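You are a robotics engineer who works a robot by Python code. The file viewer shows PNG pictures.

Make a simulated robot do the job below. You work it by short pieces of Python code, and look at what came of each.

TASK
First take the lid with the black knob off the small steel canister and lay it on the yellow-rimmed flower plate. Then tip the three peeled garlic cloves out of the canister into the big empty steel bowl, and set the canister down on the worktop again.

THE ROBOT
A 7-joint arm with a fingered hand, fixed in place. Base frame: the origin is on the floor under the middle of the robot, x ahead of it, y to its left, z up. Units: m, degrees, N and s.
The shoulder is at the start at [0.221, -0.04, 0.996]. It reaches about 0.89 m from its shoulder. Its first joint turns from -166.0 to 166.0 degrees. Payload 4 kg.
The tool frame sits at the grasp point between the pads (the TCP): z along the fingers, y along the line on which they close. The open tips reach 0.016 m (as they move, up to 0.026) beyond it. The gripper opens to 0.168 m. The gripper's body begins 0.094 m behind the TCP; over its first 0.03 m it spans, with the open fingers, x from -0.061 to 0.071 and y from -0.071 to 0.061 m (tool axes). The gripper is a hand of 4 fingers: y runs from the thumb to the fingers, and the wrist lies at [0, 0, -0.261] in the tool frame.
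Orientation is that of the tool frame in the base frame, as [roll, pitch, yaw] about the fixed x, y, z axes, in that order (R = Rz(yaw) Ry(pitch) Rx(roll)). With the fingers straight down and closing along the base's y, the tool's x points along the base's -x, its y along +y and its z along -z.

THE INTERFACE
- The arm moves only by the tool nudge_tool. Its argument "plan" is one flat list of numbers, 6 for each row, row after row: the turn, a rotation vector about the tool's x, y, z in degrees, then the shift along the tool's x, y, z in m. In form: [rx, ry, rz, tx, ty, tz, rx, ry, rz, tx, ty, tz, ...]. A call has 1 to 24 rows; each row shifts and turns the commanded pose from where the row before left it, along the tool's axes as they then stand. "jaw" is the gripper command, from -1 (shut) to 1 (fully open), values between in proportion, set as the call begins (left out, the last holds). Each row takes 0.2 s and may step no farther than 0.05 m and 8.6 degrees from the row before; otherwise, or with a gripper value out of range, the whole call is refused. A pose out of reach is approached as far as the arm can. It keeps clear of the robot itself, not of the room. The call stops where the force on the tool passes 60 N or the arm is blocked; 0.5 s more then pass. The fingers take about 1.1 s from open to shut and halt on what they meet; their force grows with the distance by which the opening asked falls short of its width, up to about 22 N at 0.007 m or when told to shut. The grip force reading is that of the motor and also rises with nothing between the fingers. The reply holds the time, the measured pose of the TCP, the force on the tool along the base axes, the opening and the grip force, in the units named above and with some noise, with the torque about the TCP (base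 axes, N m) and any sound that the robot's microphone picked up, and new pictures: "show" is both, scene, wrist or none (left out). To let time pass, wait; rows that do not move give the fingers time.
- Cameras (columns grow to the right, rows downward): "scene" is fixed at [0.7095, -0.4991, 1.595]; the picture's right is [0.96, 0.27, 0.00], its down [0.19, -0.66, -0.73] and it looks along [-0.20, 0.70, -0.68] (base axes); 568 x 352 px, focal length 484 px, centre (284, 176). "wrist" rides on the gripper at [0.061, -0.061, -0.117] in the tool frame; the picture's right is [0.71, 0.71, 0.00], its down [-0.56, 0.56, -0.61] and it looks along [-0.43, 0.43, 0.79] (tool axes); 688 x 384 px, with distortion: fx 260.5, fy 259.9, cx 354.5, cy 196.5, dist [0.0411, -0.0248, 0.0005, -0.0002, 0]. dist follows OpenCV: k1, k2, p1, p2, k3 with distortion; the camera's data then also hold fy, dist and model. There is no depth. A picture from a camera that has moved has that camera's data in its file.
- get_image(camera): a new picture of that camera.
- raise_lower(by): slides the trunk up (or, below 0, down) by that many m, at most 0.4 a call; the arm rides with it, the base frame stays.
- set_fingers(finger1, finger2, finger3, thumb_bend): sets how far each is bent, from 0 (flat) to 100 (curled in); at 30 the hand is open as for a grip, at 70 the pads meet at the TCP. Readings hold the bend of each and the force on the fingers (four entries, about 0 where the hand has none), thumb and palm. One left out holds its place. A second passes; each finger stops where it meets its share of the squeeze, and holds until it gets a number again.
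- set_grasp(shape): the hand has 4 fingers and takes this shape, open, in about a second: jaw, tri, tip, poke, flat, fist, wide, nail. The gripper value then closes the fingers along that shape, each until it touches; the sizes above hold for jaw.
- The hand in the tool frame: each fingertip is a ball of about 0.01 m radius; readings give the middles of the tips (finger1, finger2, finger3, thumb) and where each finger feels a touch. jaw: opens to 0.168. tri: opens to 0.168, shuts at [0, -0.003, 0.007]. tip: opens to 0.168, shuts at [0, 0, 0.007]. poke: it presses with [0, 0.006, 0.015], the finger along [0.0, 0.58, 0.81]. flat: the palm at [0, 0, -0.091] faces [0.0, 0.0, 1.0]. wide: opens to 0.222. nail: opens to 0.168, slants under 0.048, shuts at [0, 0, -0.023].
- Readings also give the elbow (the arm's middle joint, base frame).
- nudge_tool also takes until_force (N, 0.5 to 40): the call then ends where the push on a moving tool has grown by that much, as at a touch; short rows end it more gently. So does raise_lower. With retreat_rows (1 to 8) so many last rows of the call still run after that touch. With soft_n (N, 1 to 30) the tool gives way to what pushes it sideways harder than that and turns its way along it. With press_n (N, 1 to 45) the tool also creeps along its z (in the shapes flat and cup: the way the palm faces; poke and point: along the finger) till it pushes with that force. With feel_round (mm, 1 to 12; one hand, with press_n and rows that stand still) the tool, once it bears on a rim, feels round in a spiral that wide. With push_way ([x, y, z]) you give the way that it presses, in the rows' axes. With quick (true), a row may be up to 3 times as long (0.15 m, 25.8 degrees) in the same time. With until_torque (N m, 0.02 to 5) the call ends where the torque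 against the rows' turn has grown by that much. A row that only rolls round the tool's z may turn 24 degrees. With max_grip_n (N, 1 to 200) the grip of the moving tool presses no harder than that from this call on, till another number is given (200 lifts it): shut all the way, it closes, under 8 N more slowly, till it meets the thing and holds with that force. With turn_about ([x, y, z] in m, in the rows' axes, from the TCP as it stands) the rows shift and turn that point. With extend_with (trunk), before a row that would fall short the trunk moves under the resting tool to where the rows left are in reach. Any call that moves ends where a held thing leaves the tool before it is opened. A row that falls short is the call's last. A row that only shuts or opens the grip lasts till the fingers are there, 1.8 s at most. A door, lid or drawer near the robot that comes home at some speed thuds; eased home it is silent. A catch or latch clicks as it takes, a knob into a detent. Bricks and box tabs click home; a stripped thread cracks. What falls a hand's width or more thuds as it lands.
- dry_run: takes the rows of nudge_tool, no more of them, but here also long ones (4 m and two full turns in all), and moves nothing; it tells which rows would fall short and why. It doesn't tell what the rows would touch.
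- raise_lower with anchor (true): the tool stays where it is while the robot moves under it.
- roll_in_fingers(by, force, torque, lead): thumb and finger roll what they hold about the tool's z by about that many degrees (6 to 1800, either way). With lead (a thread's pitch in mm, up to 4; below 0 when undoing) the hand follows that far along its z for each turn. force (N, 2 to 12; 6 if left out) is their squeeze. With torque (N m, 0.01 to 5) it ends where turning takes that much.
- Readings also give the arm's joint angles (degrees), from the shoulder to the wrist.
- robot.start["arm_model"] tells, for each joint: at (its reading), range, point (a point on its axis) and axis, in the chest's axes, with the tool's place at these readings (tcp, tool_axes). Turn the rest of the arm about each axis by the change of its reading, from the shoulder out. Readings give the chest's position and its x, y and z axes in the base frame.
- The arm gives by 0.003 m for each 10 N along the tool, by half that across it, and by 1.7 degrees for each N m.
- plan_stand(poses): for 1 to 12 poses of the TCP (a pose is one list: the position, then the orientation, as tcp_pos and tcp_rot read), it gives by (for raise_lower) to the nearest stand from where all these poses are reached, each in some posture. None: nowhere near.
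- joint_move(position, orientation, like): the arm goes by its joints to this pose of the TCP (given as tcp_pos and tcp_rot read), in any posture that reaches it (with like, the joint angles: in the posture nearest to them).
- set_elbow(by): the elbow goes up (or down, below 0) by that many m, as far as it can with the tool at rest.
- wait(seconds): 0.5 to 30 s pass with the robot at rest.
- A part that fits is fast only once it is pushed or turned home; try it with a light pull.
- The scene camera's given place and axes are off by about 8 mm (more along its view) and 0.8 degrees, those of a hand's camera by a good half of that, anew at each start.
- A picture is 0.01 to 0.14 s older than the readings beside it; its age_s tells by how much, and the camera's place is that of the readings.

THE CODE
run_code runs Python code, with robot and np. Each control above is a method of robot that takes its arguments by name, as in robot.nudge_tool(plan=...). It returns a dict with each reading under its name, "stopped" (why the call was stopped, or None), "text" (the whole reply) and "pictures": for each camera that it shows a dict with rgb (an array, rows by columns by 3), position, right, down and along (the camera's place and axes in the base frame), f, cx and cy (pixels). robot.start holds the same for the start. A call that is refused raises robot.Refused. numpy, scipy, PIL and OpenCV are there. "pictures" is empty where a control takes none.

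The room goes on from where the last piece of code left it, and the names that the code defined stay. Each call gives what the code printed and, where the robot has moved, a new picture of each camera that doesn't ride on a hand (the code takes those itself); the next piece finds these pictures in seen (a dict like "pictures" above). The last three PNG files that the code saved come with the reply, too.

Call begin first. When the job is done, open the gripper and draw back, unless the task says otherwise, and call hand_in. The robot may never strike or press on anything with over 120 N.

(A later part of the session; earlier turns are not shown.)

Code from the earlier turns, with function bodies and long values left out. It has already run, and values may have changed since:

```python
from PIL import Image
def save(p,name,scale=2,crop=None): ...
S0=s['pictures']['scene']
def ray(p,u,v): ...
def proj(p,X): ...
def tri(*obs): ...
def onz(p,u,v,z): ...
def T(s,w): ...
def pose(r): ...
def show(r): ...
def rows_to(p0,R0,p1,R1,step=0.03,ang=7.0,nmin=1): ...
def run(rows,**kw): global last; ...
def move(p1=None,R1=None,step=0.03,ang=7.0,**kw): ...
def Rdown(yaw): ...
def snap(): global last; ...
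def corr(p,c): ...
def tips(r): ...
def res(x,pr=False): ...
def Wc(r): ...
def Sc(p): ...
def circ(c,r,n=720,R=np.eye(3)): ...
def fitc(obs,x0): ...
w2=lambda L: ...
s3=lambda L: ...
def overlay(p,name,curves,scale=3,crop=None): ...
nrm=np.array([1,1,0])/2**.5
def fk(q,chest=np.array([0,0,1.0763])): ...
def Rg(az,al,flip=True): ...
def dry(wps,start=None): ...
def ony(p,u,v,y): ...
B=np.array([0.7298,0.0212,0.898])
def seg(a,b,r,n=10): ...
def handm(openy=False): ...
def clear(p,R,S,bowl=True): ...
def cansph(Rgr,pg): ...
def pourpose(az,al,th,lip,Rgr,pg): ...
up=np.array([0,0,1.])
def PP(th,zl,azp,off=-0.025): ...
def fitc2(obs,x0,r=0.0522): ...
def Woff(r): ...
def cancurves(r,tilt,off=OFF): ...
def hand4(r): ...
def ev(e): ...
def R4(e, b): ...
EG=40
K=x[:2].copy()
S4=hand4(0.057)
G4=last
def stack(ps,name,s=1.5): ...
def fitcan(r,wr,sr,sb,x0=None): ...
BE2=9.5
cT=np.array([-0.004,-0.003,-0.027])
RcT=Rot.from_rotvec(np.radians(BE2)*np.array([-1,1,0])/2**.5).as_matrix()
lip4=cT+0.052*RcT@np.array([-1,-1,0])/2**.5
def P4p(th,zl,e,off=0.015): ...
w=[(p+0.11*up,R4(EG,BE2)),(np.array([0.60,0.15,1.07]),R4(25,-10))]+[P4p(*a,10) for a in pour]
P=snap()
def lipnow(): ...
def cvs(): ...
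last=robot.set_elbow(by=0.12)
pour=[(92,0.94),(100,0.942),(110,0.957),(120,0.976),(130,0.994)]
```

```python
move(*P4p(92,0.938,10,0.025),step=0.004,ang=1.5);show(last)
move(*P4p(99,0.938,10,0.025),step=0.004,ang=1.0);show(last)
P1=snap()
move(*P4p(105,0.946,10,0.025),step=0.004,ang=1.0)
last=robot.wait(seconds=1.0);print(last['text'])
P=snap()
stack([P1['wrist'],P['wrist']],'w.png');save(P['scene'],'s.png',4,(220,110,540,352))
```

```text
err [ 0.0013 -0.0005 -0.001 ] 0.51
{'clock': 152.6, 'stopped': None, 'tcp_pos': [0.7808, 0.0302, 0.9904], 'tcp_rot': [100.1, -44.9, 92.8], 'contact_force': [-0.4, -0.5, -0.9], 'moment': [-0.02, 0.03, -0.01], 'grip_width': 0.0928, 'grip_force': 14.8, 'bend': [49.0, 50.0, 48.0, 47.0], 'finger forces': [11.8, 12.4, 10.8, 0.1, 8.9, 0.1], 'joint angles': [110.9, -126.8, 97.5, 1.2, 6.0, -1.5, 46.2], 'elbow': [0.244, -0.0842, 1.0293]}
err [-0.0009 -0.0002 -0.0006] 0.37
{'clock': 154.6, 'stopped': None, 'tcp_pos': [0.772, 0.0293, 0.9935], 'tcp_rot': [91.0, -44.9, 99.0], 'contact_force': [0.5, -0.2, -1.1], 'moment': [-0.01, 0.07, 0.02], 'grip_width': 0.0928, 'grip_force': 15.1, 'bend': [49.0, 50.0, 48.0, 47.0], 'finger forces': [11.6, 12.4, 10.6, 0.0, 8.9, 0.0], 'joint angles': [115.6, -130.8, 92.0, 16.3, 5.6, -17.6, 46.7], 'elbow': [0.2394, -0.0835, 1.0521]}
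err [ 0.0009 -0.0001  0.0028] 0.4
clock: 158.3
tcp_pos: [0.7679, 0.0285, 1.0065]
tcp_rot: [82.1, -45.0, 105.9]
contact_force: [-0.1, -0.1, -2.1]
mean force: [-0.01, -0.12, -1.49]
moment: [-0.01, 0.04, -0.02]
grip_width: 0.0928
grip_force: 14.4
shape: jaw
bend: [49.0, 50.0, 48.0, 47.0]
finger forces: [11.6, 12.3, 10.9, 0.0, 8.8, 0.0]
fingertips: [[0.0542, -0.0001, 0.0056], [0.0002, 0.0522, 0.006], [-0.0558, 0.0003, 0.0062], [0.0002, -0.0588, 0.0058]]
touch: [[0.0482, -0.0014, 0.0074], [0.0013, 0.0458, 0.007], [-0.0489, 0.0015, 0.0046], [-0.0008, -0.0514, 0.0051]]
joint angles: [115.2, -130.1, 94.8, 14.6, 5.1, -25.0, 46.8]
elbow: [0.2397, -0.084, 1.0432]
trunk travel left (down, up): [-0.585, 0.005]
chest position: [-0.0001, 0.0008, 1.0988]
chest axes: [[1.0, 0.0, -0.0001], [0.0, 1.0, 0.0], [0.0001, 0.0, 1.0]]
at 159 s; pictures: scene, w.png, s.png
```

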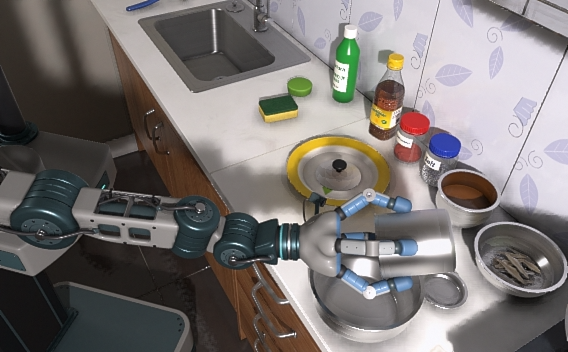

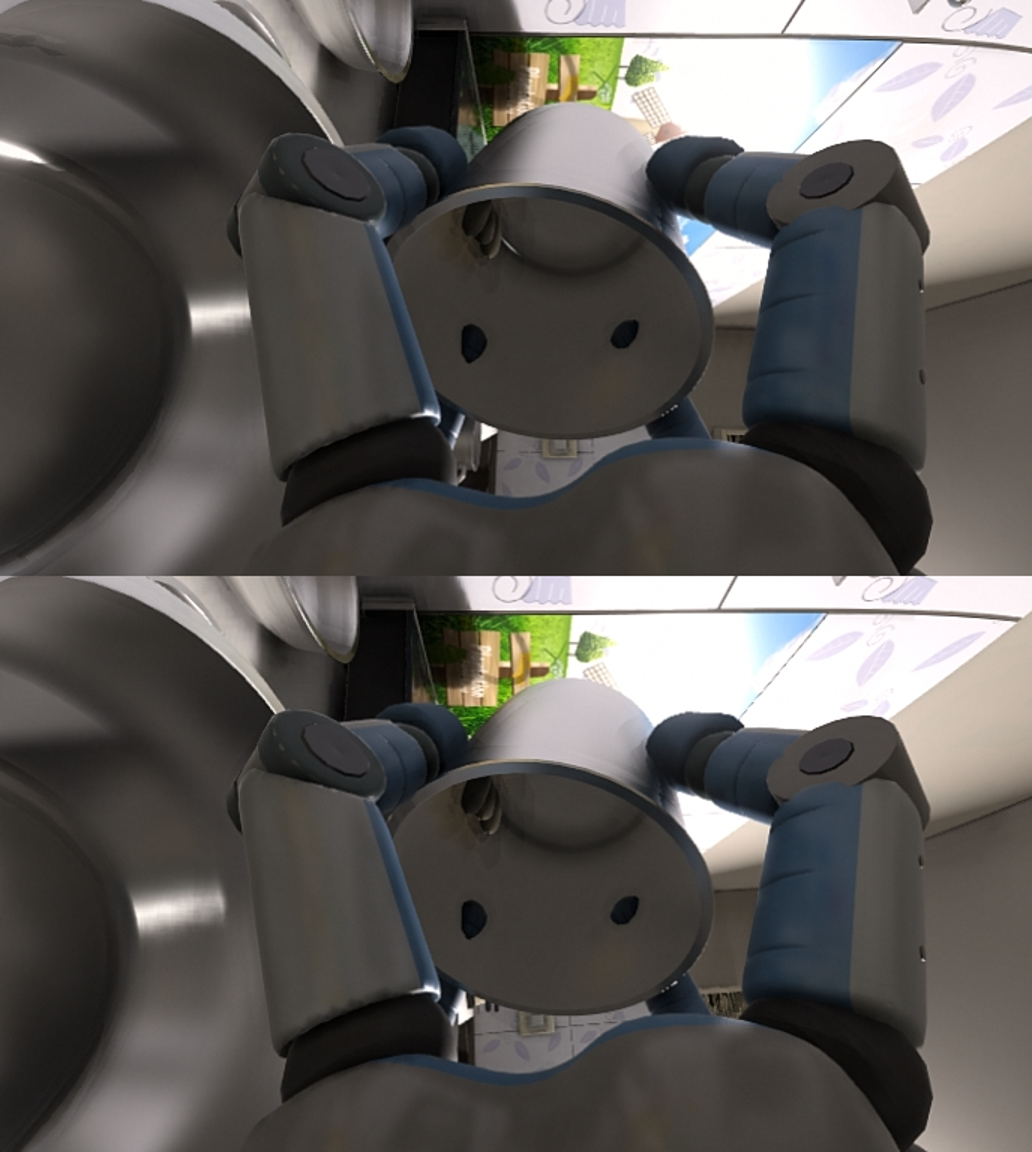

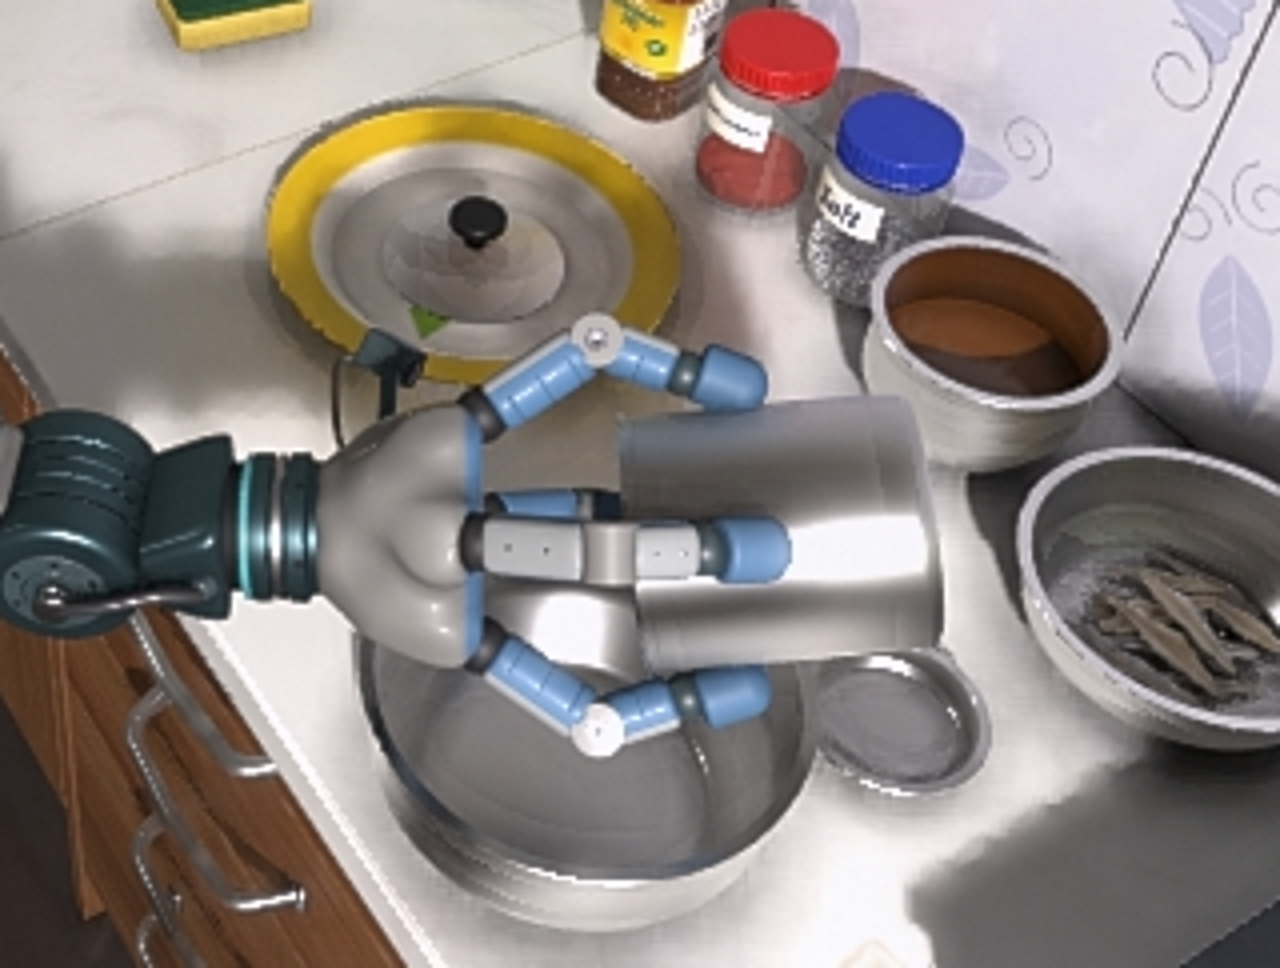

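```python
pics=[]
for th,zl in [(110,0.952),(115,0.961),(120,0.970)]:
    p,R=P4p(th,zl,10,0.038)
    print(min(min(v) for v in clear(p-[.009,0,.008],R,S4).values()))
    r=move(p,R,step=0.004,ang=0.8)
    last=robot.wait(seconds=1.0)
    for t in (r['text'],last['text']):
        print([l for l in t.split('\n') if 'sound' in l or 'hear' in l or 'mean force' in l or 'stopped' in l])
    P=snap();pics.append(P['wrist'])
show(last)
stack(pics,'w.png',1.2);save(P['scene'],'s.png',4,(220,110,540,352))
```

```text
0.026
err [ 0.0015  0.0002 -0.0021] 0.42
[]
['mean force: [0.12, 0.16, -1.37]']
0.026
err [ 0.0007 -0.0013 -0.0006] 0.07
['heard: thud']
['mean force: [-0.23, 0.22, -1.29]', 'heard: thud']
0.027
err [-0.0007  0.0001 -0.0001] 0.35
[]
['mean force: [0.12, -0.04, -1.47]']
{'clock': 170.3, 'stopped': None, 'tcp_pos': [0.764, 0.0284, 1.0289], 'tcp_rot': [62.3, -41.8, 119.2], 'contact_force': [1.0, -0.2, -1.4], 'moment': [0.03, 0.03, 0.0], 'grip_width': 0.0925, 'grip_force': 15.5, 'bend': [49.0, 50.0, 48.0, 47.0], 'finger forces': [11.0, 12.1, 10.9, 0.1, 9.8, 0.0], 'joint angles': [105.3, -122.8, 98.1, 17.6, 10.3, -45.6, 50.1], 'elbow': [0.259, -0.084, 1.0309]}
at 170 s; pictures: scene, w.png, s.png
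```

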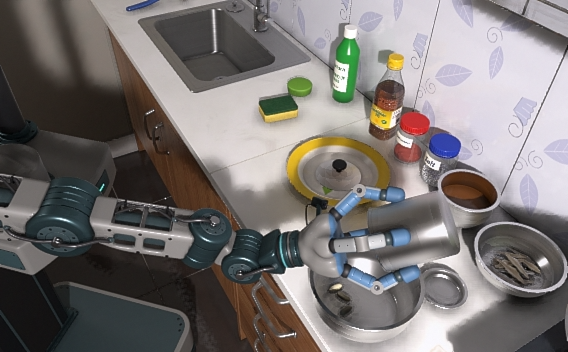

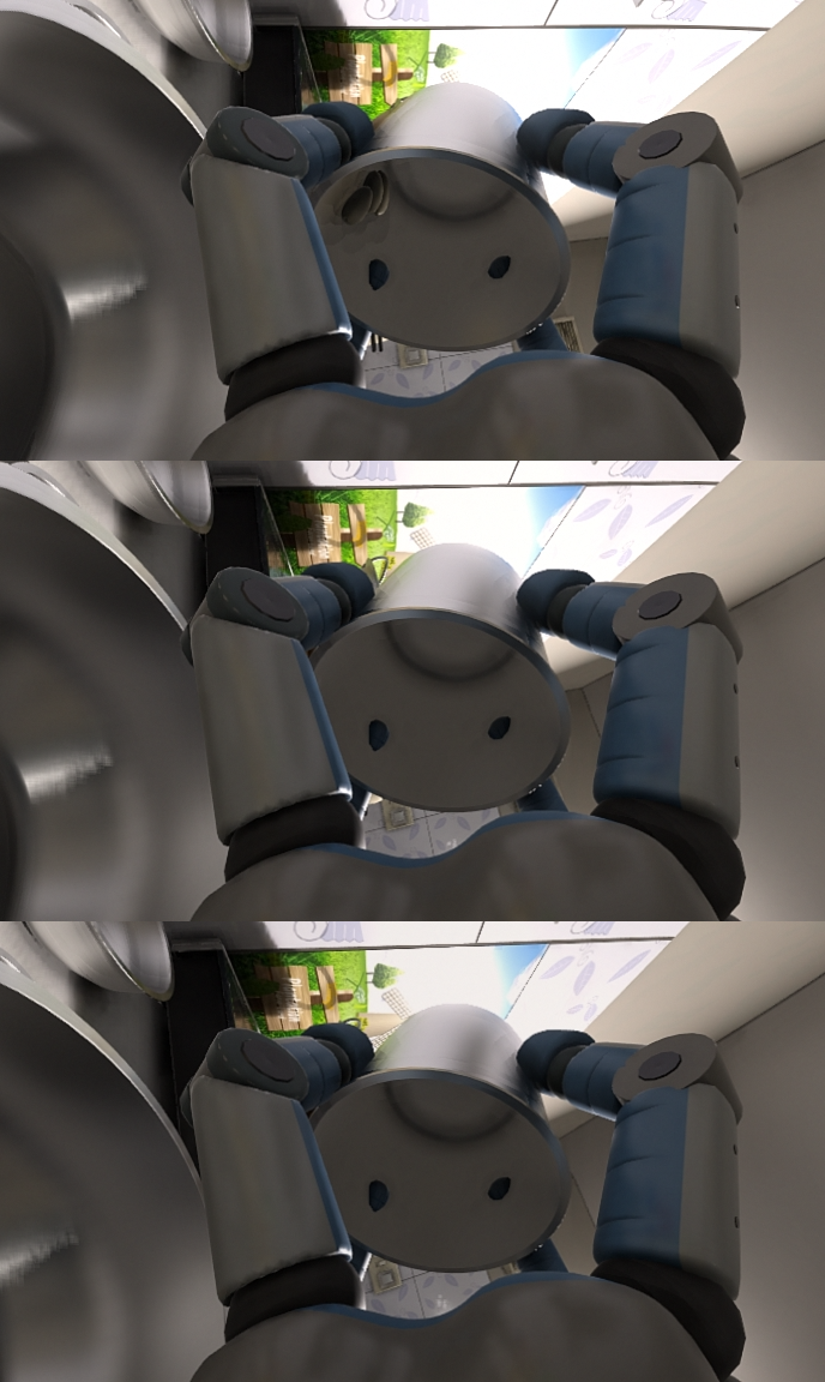

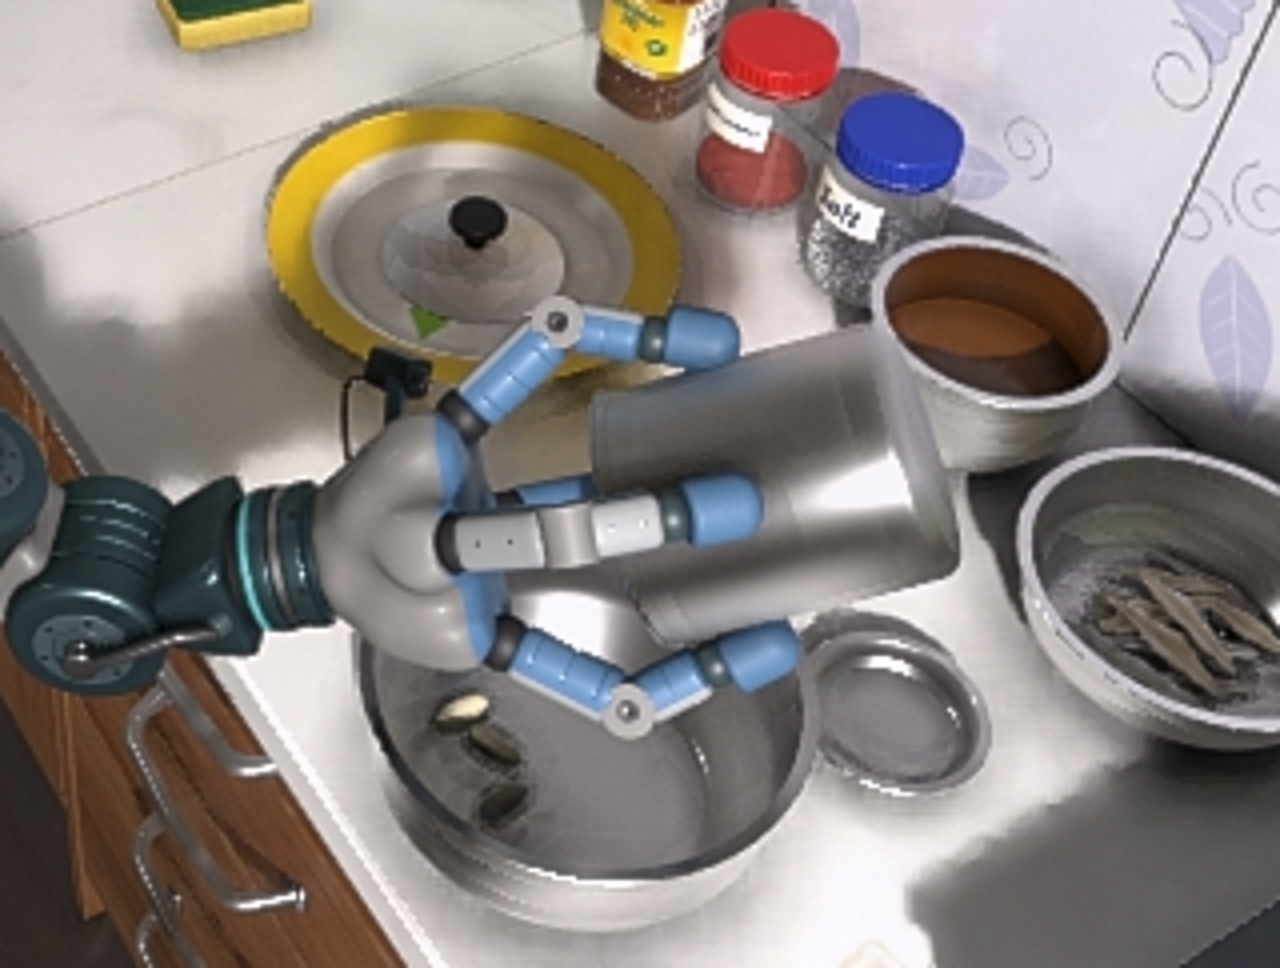

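```python
KP=K+0.012*nrm[:2]
Rup=R4(EG,BE2)
Pdown=np.array([*KP,0.925])-Rup@cT
back=[P4p(112,1.0,10,0.025),P4p(85,1.01,10,0.0),P4p(50,1.03,10,-0.04),(np.array([0.60,0.15,1.07]),R4(25,-10)),(Pdown+0.12*up,Rup)]
print(dry(back+[(Pdown,Rup)]).split('\n')[0],Pdown)
for p,R in back[:3]:
    move(p,R,step=0.012,ang=3);show(last)
    if last['stopped']:break
```

```text
every row is in reach [0.4254 0.2855 0.8976]
err [ 0.0001 -0.0007  0.0009] 0.52
{'clock': 171.6, 'stopped': None, 'tcp_pos': [0.7601, 0.0265, 1.0598], 'tcp_rot': [72.4, -43.3, 112.0], 'contact_force': [-0.9, -1.0, -1.6], 'moment': [0.01, 0.06, 0.03], 'grip_width': 0.0924, 'grip_force': 14.9, 'bend': [49.0, 50.0, 48.0, 47.0], 'finger forces': [10.6, 11.6, 11.3, 0.1, 9.6, 0.0], 'joint angles': [118.8, -133.1, 88.0, 22.1, 5.1, -32.7, 46.4], 'elbow': [0.2357, -0.0796, 1.0669]}
err [-0.0018  0.0011  0.0016] 0.44
{'clock': 174.2, 'stopped': None, 'tcp_pos': [0.7593, 0.0285, 1.0614], 'tcp_rot': [110.3, -43.3, 86.2], 'contact_force': [-0.9, 0.3, -0.5], 'moment': [-0.01, 0.07, 0.02], 'grip_width': 0.0924, 'grip_force': 15.7, 'bend': [49.0, 50.0, 48.0, 47.0], 'finger forces': [10.5, 11.4, 11.5, 0.0, 9.6, 0.1], 'joint angles': [110.3, -126.3, 60.5, 48.8, 5.6, -4.7, 47.0], 'elbow': [0.2374, -0.0851, 1.1858]}
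err [ 0.0007  0.0002 -0.0008] 0.29
{'clock': 177.1, 'stopped': None, 'tcp_pos': [0.7449, 0.0247, 1.0517], 'tcp_rot': [148.6, -27.5, 62.9], 'contact_force': [-0.4, 0.3, 0.0], 'moment': [0.03, 0.01, 0.03], 'grip_width': 0.0924, 'grip_force': 14.3, 'bend': [49.0, 50.0, 48.0, 47.0], 'finger forces': [10.4, 11.3, 11.4, 0.1, 9.6, 0.1], 'joint angles': [78.8, -98.0, 49.4, 44.6, 8.6, 45.3, 45.8], 'elbow': [0.3025, -0.0923, 1.2338]}
at 177 s; pictures: scene
```

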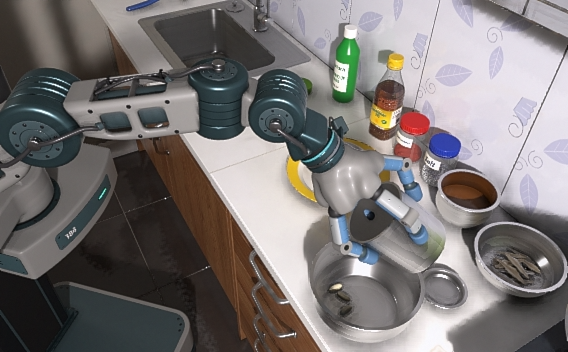

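```python
for p,R in back[3:]:
    move(p,R,step=0.015,ang=3)
move(Pdown+0.03*up,Rup,step=0.01)
P=snap();show(last)
cu=[circ((*KP,0.955),0.052,50),circ((*KP,0.848),0.049,50)]
overlay(Wc(last),'w.png',cu,2);overlay(Sc(P['scene']),'s.png',cu,5,(150,30,350,210))
```

```text
err [ 0.0011 -0.0017  0.0003] 0.45
err [ 0.0004  0.0014 -0.0011] 0.16
err [ 0.0001 -0.0012 -0.0008] 0.16
{'clock': 187.2, 'stopped': None, 'tcp_pos': [0.4256, 0.2844, 0.927], 'tcp_rot': [-173.3, 6.6, 85.5], 'contact_force': [-0.6, -0.2, -0.9], 'moment': [-0.04, -0.01, 0.0], 'grip_width': 0.0924, 'grip_force': 14.8, 'bend': [49.0, 50.0, 48.0, 47.0], 'finger forces': [10.8, 11.1, 11.8, 0.0, 9.5, 0.0], 'joint angles': [48.9, -110.5, 62.3, 31.9, 37.7, 95.7, 28.7], 'elbow': [0.2862, 0.0954, 1.1671]}
at 187 s; pictures: scene, w.png, s.png
```

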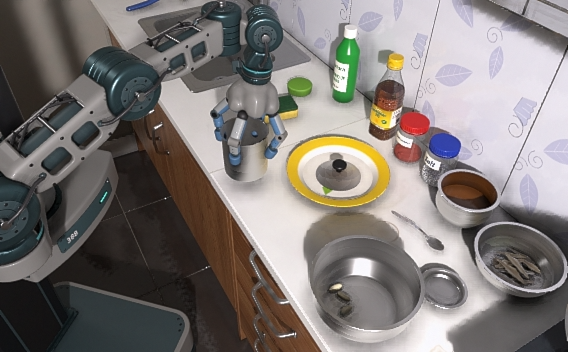

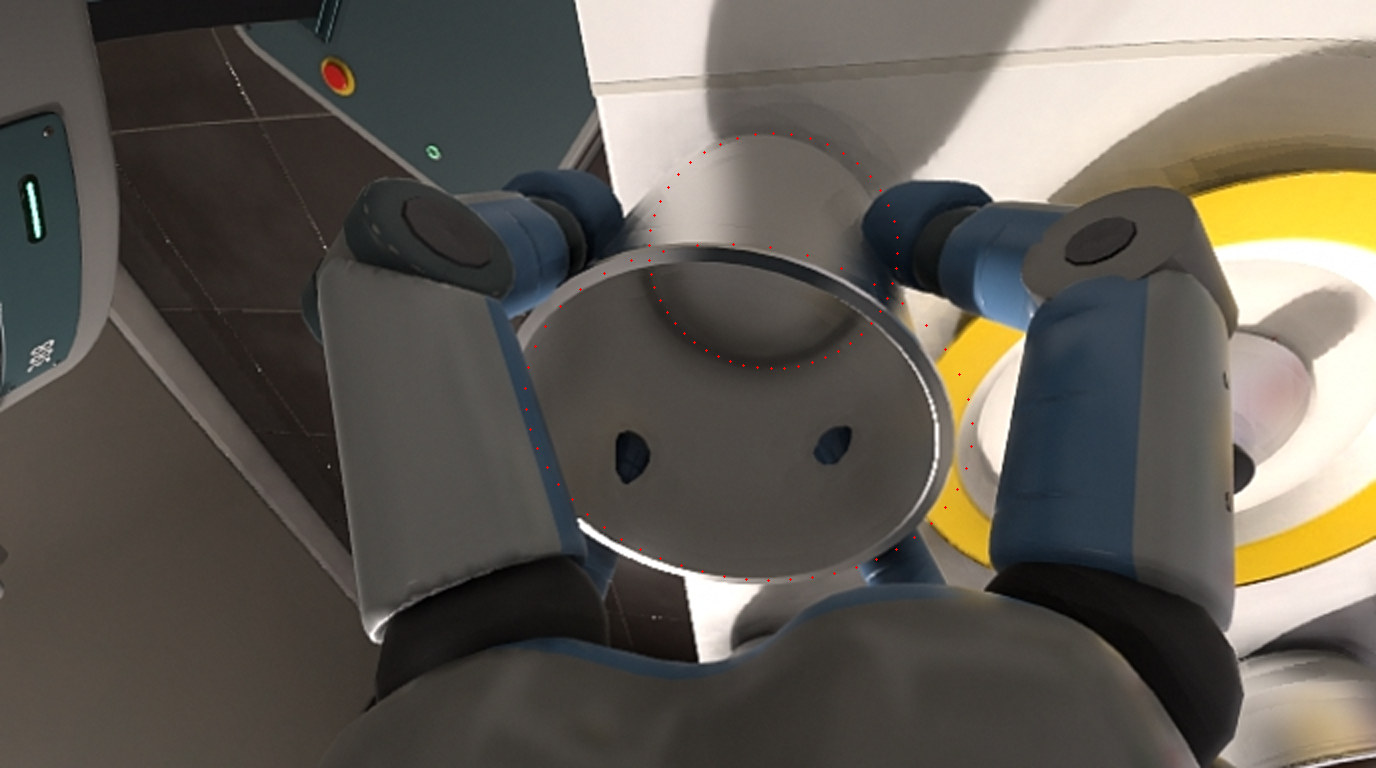

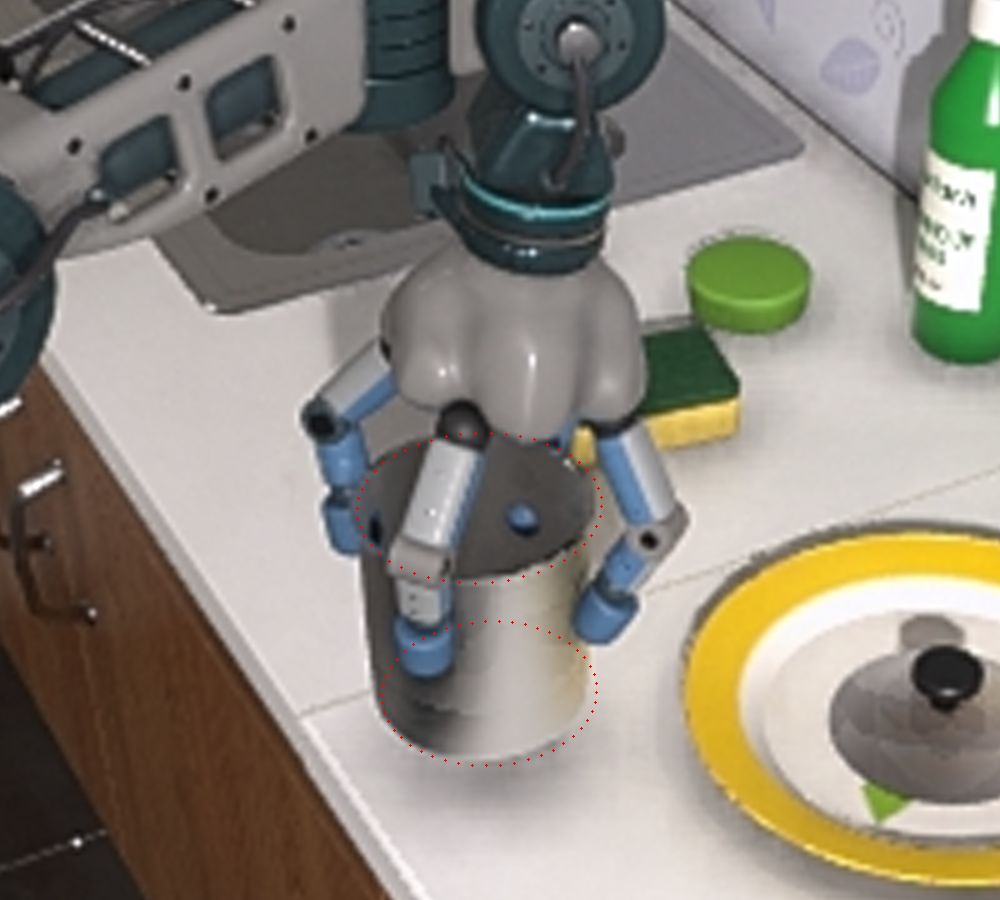

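```python
move(Pdown-0.008*up,Rup,step=0.002,until_force=3)
last=robot.wait(seconds=0.6);print(last['mean force'])
P=snap();show(last)
cu=[circ((*KP,0.925),0.052,50),circ((*KP,0.818),0.049,50)]
overlay(Sc(P['scene']),'s.png',cu,5,(150,30,350,210))
```

```text
STOPPED clock: 191.7
tcp_pos: [0.4264, 0.2864, 0.8958]
tcp_rot: [-173.3, 6.6, 85.5]
contact_force: [-0.4, 0.3, -0.9]
moment: [-0.02, -0.02, 0.01]
grip_width: 0.0924
grip_force: 14.9
shape: jaw
bend: [49.0, 50.0, 48.0, 47.0]
finger forces: [10.8, 12.0, 11.7, 0.0, 9.7, 0.0]
fingertips: [[0.0542, -0.0001, 0.0056], [0.0004, 0.0517, 0.0065], [-0.0557, -0.0001, 0.0066], [0.0002, -0.0588, 0.0058]]
touch: [[0.0479, -0.0013, 0.0068], [0.0009, 0.0461, 0.0072], [-0.0498, 0.0007, 0.0059], [-0.0009, -0.0505, 0.0045]]
joint angles: [51.2, -112.9, 69.3, 25.2, 39.8, 95.5, 26.7]
elbow: [0.2836, 0.0989, 1.1416]
joints allow a turn about the tool's z of: [180.0, -220.0]
trunk travel left (down, up): [-0.563, 0.027]
chest position: [-0.0001, -0.0011, 1.0792]
chest axes: [[1.0, 0.0, -0.0001], [0.0, 1.0, -0.0001], [0.0001, 0.0001, 1.0]]
stopped in row 19: the force on the tool changed by as much as was asked; the commanded pose now lies on the row's line, as far along as the tool got
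err [0.001  0.0009 0.0062] 0.16
[-0.09, 0.05, -1.05]
{'clock': 193.0, 'stopped': None, 'tcp_pos': [0.4264, 0.2865, 0.896], 'tcp_rot': [-173.3, 6.6, 85.5], 'contact_force': [0.3, 0.4, -0.9], 'moment': [0.02, 0.0, -0.01], 'grip_width': 0.0924, 'grip_force': 15.1, 'bend': [49.0, 50.0, 48.0, 47.0], 'finger forces': [10.5, 11.9, 11.2, 0.0, 9.7, 0.1], 'joint angles': [51.2, -112.9, 69.3, 25.2, 39.8, 95.5, 26.7], 'elbow': [0.2836, 0.0989, 1.1416]}
at 193 s; pictures: scene, s.png
```

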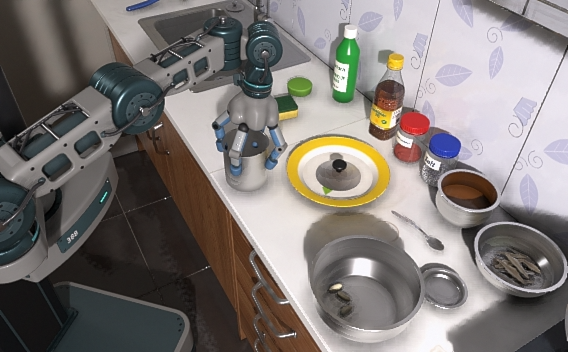

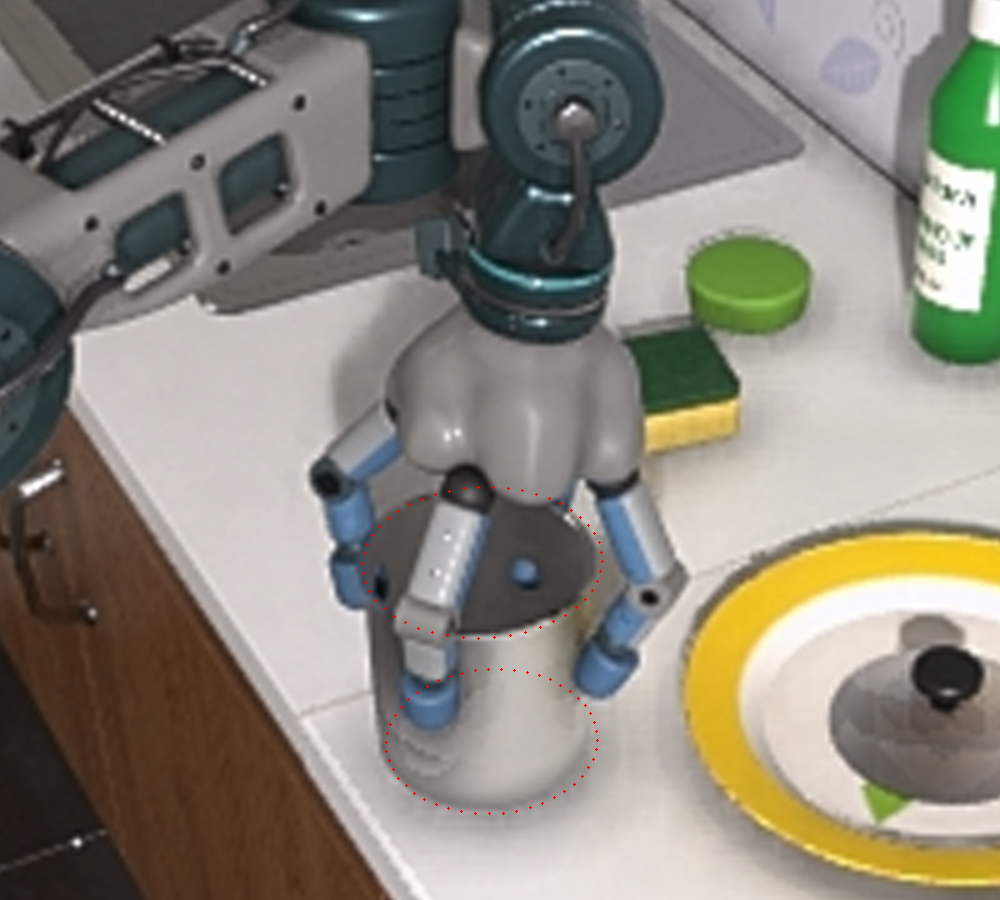

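```python
p,R=pose(last)
last=run([[0,0,0,*(R.T@(-0.0006*up))]]*2)
last=robot.wait(seconds=0.6);print(last['mean force'])
last=robot.nudge_tool(plan=[0]*18,jaw=-1,max_grip_n=4);show(last)
last=robot.nudge_tool(plan=[0]*12,jaw=0.4);show(last)
last=robot.nudge_tool(plan=[0]*12,jaw=1);show(last)
p,R=pose(last)
move(p+0.14*up,R,step=0.012)
P=snap();show(last)
overlay(Sc(P['scene']),'s.png',cu,5,(150,30,350,210));save(P['wrist'],'w.png',2)
```

```text
[-0.89, -0.76, 1.85]
{'clock': 195.7, 'stopped': None, 'tcp_pos': [0.4243, 0.2868, 0.8952], 'tcp_rot': [-173.4, 6.6, 85.3], 'contact_force': [-0.2, -1.2, 1.1], 'moment': [0.0, -0.04, 0.01], 'grip_width': 0.0965, 'grip_force': 4.3, 'bend': [48.0, 49.0, 48.0, 46.0], 'finger forces': [1.5, 2.0, 1.9, 0.0, 0.9, 0.0], 'joint angles': [51.2, -112.9, 69.4, 25.1, 39.9, 95.4, 26.6], 'elbow': [0.2836, 0.0989, 1.1416]}
{'clock': 196.8, 'stopped': None, 'tcp_pos': [0.4256, 0.2872, 0.8935], 'tcp_rot': [-173.3, 6.6, 85.5], 'contact_force': [-0.4, -0.7, 0.4], 'moment': [-0.01, 0.0, -0.02], 'grip_width': 0.116, 'grip_force': 0.1, 'bend': [42.0, 42.0, 42.0, 43.0], 'finger forces': [0.0, 0.1, 0.0, 0.1, 0.1, 0.0], 'joint angles': [51.2, -112.9, 69.7, 24.8, 39.9, 95.5, 26.5], 'elbow': [0.288, 0.0979, 1.1364]}
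{'clock': 197.8, 'stopped': None, 'tcp_pos': [0.4256, 0.2871, 0.8935], 'tcp_rot': [-173.3, 6.6, 85.5], 'contact_force': [0.3, 0.5, 0.5], 'moment': [0.0, -0.02, -0.02], 'grip_width': 0.1676, 'grip_force': 0.2, 'bend': [30.0, 30.0, 30.0, 30.0], 'finger forces': [0.0, 0.0, 0.0, 0.1, 0.1, 0.0], 'joint angles': [51.2, -112.9, 69.7, 24.8, 39.9, 95.5, 26.6], 'elbow': [0.288, 0.0979, 1.1364]}
err [-0.0023  0.      0.0006] 0.1
{'clock': 200.8, 'stopped': None, 'tcp_pos': [0.4233, 0.2871, 1.034], 'tcp_rot': [-173.3, 6.6, 85.5], 'contact_force': [-0.4, 0.4, -0.2], 'moment': [-0.03, -0.03, 0.04], 'grip_width': 0.1676, 'grip_force': 0.0, 'bend': [30.0, 30.0, 30.0, 30.0], 'finger forces': [0.0, 0.0, 0.0, 0.1, 0.0, 0.0], 'joint angles': [30.0, -91.6, 38.1, 53.6, 26.5, 97.9, 40.0], 'elbow': [0.2948, 0.0842, 1.2635]}
at 201 s; pictures: scene, s.png, w.png
```

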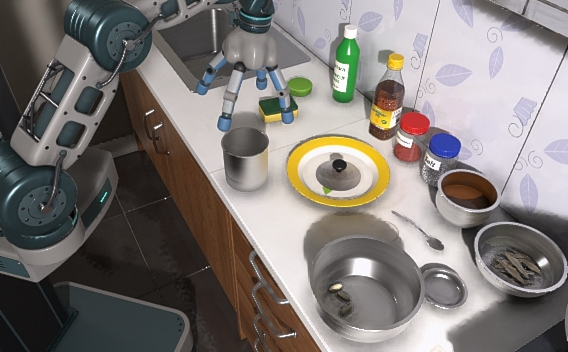

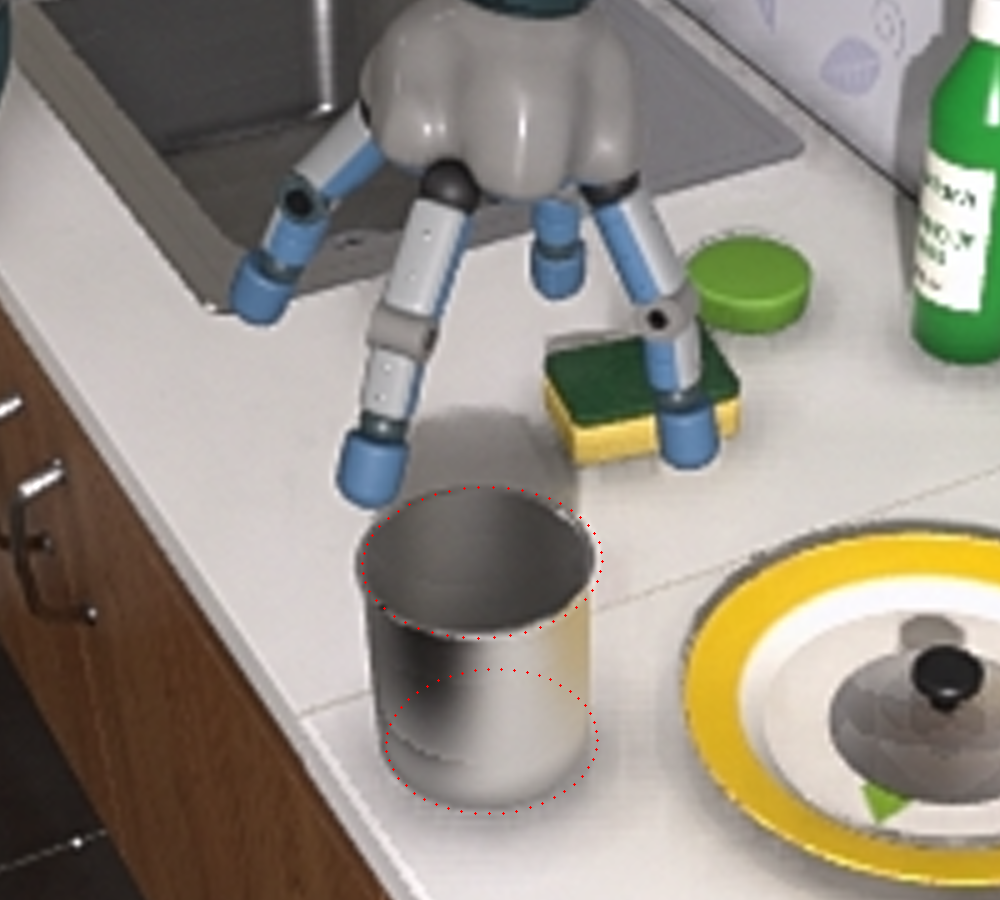

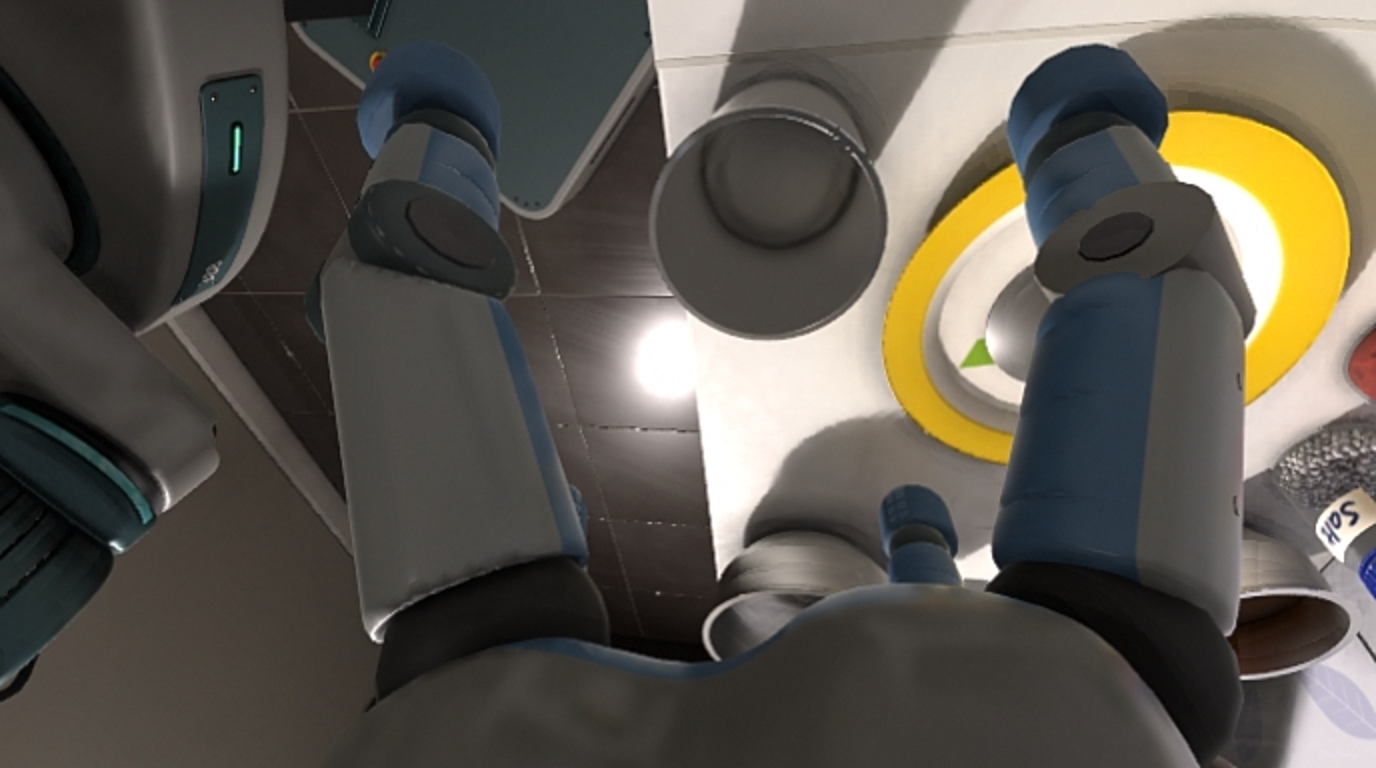

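```python
move((0.46,0.24,1.13),Rdown(-95),step=0.02,ang=5)
move((0.64,0.09,1.12),Rdown(-90),step=0.025,ang=5)
P=snap();save(P['wrist'],'w.png',2)
move((0.46,0.07,1.21),Rdown(-60),step=0.025,ang=6)
last=robot.wait(seconds=2)
P=snap();show(last)
save(P['scene'],'s.png',3)
d=np.abs(np.asarray(P['scene']['rgb']).astype(float)-np.asarray(S0['rgb']).astype(float)).mean(2)
Image.fromarray(np.clip(d*4,0,255).astype(np.uint8)).resize((1136,704)).save('d.png')
```

```text
err [-0.0014 -0.0001  0.0001] 0.47
err [ 0.0006 -0.0006  0.0008] 0.37
err [ 0.0008 -0.0009 -0.0015] 0.33
{'clock': 210.0, 'stopped': None, 'tcp_pos': [0.461, 0.0693, 1.2083], 'tcp_rot': [180.0, 0.3, 120.1], 'contact_force': [-0.2, 1.2, 1.0], 'moment': [-0.04, 0.03, 0.01], 'grip_width': 0.1676, 'grip_force': 0.0, 'bend': [30.0, 30.0, 30.0, 30.0], 'finger forces': [0.1, 0.0, 0.0, 0.0, 0.0, 0.1], 'joint angles': [35.2, -67.0, 4.5, 65.1, -0.8, 110.5, 2.4], 'elbow': [0.2448, -0.0655, 1.3344]}
at 210 s; pictures: scene, w.png, s.png, d.png
```

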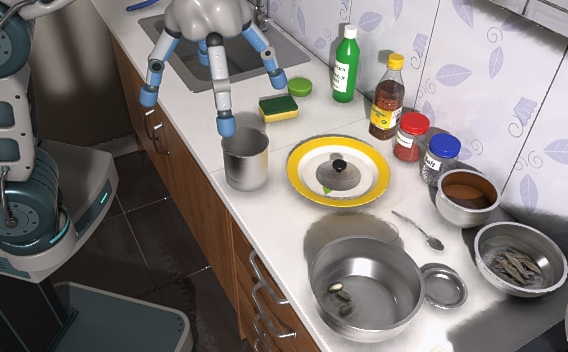

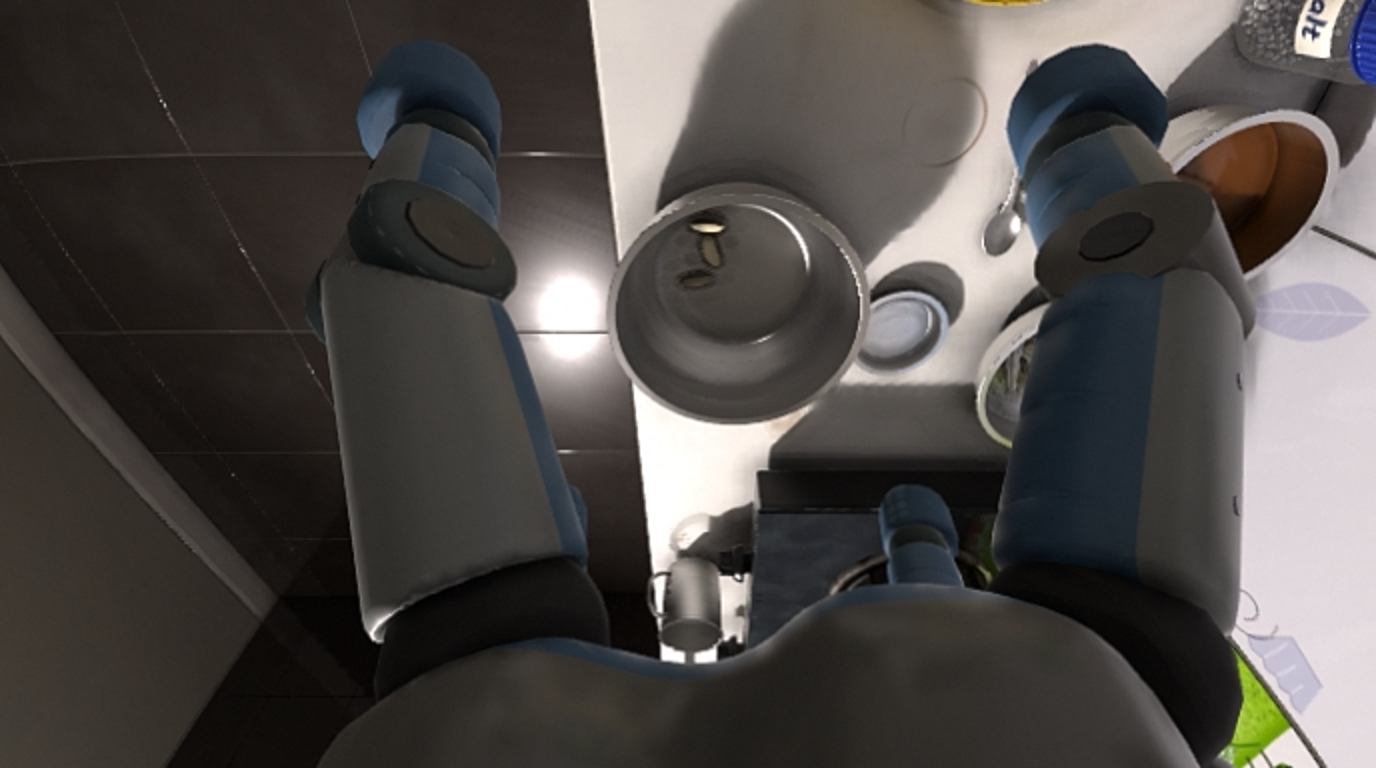

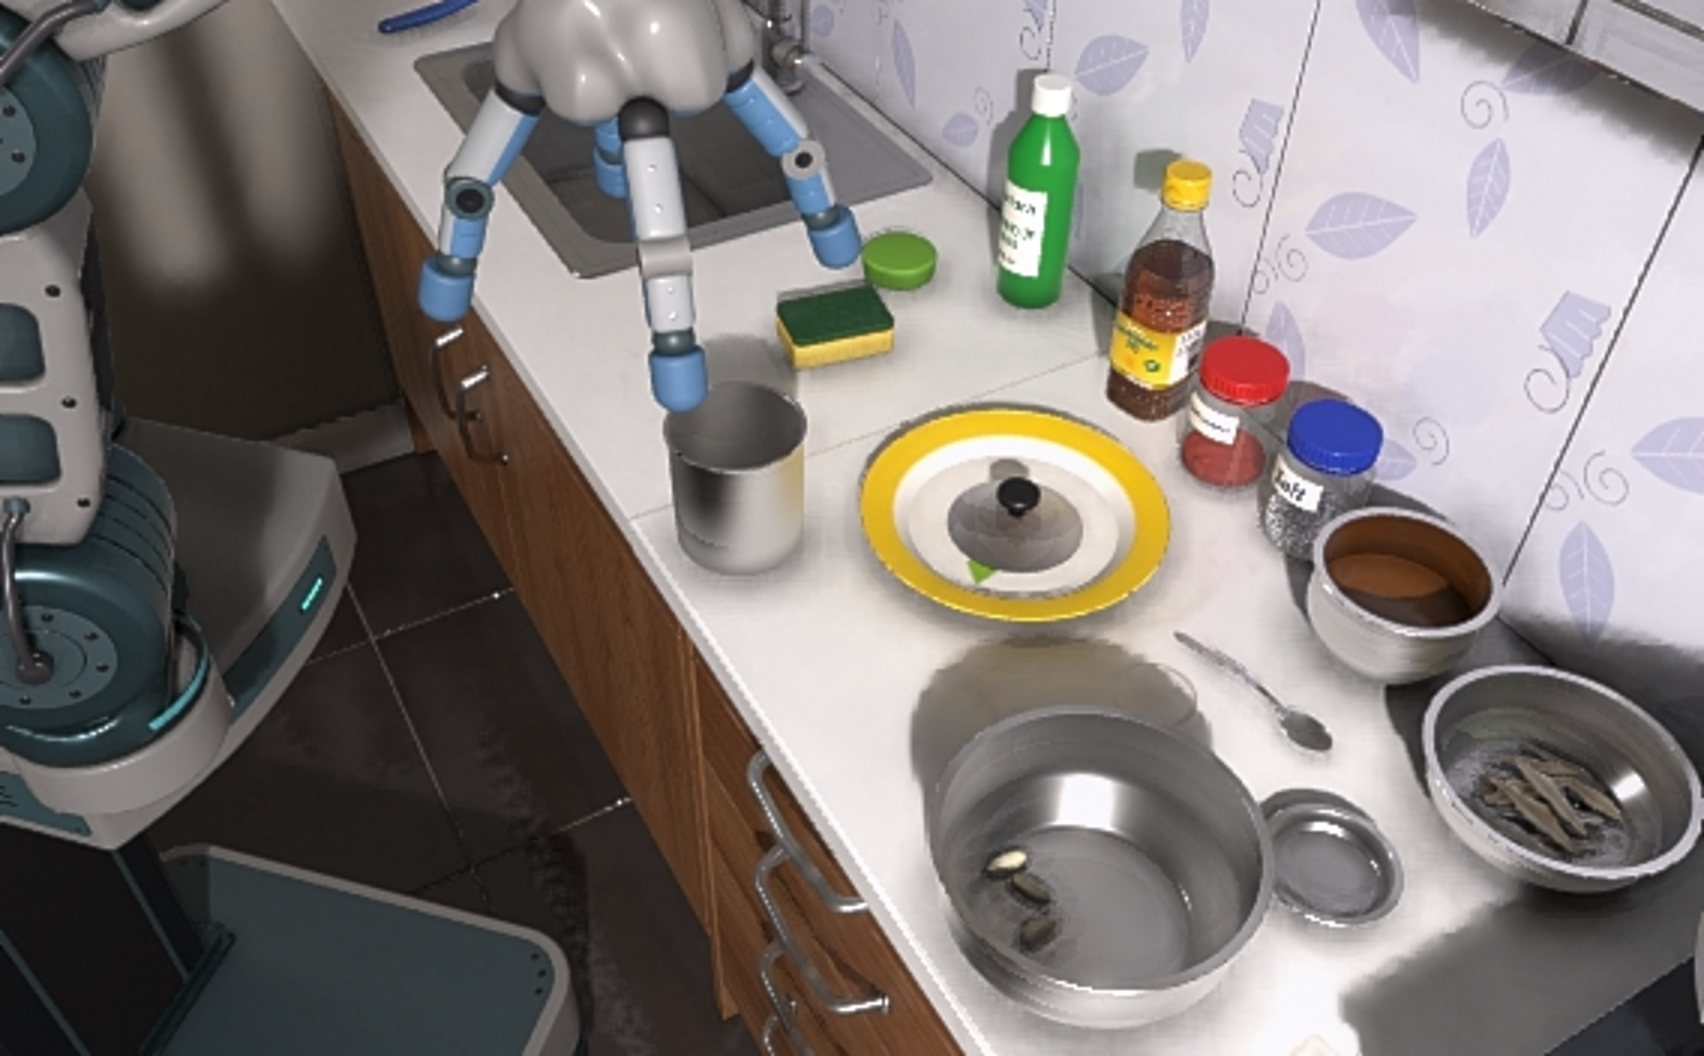

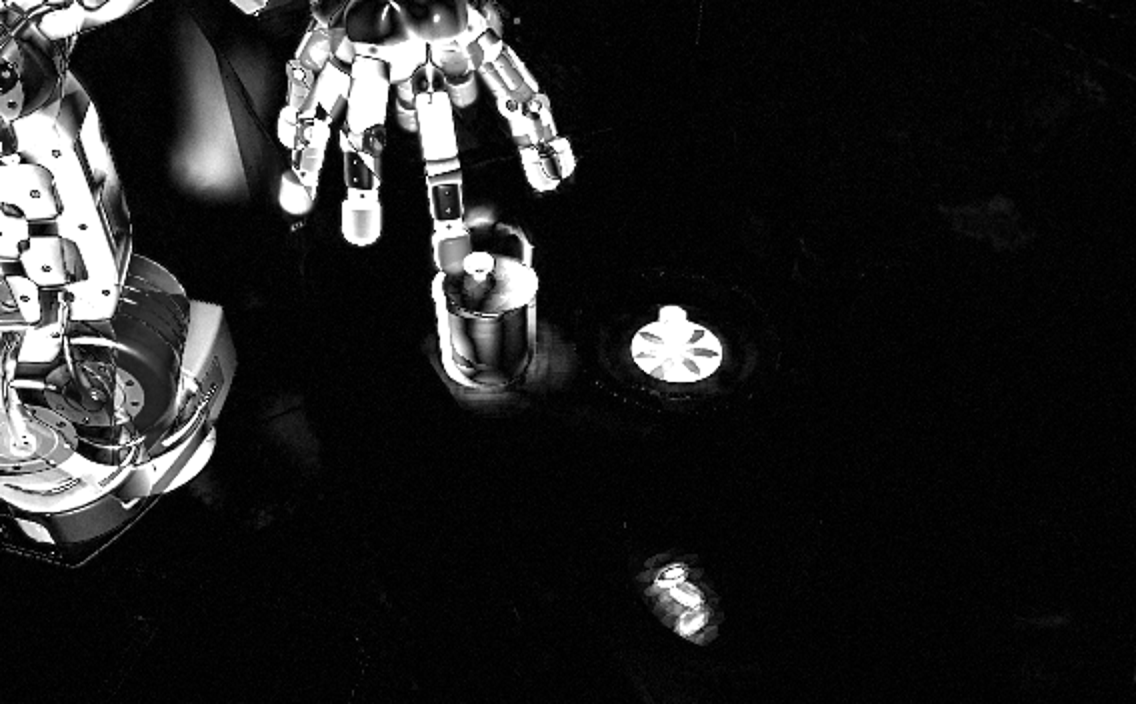

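Request:
hand_in()

```text
Handed in.
```

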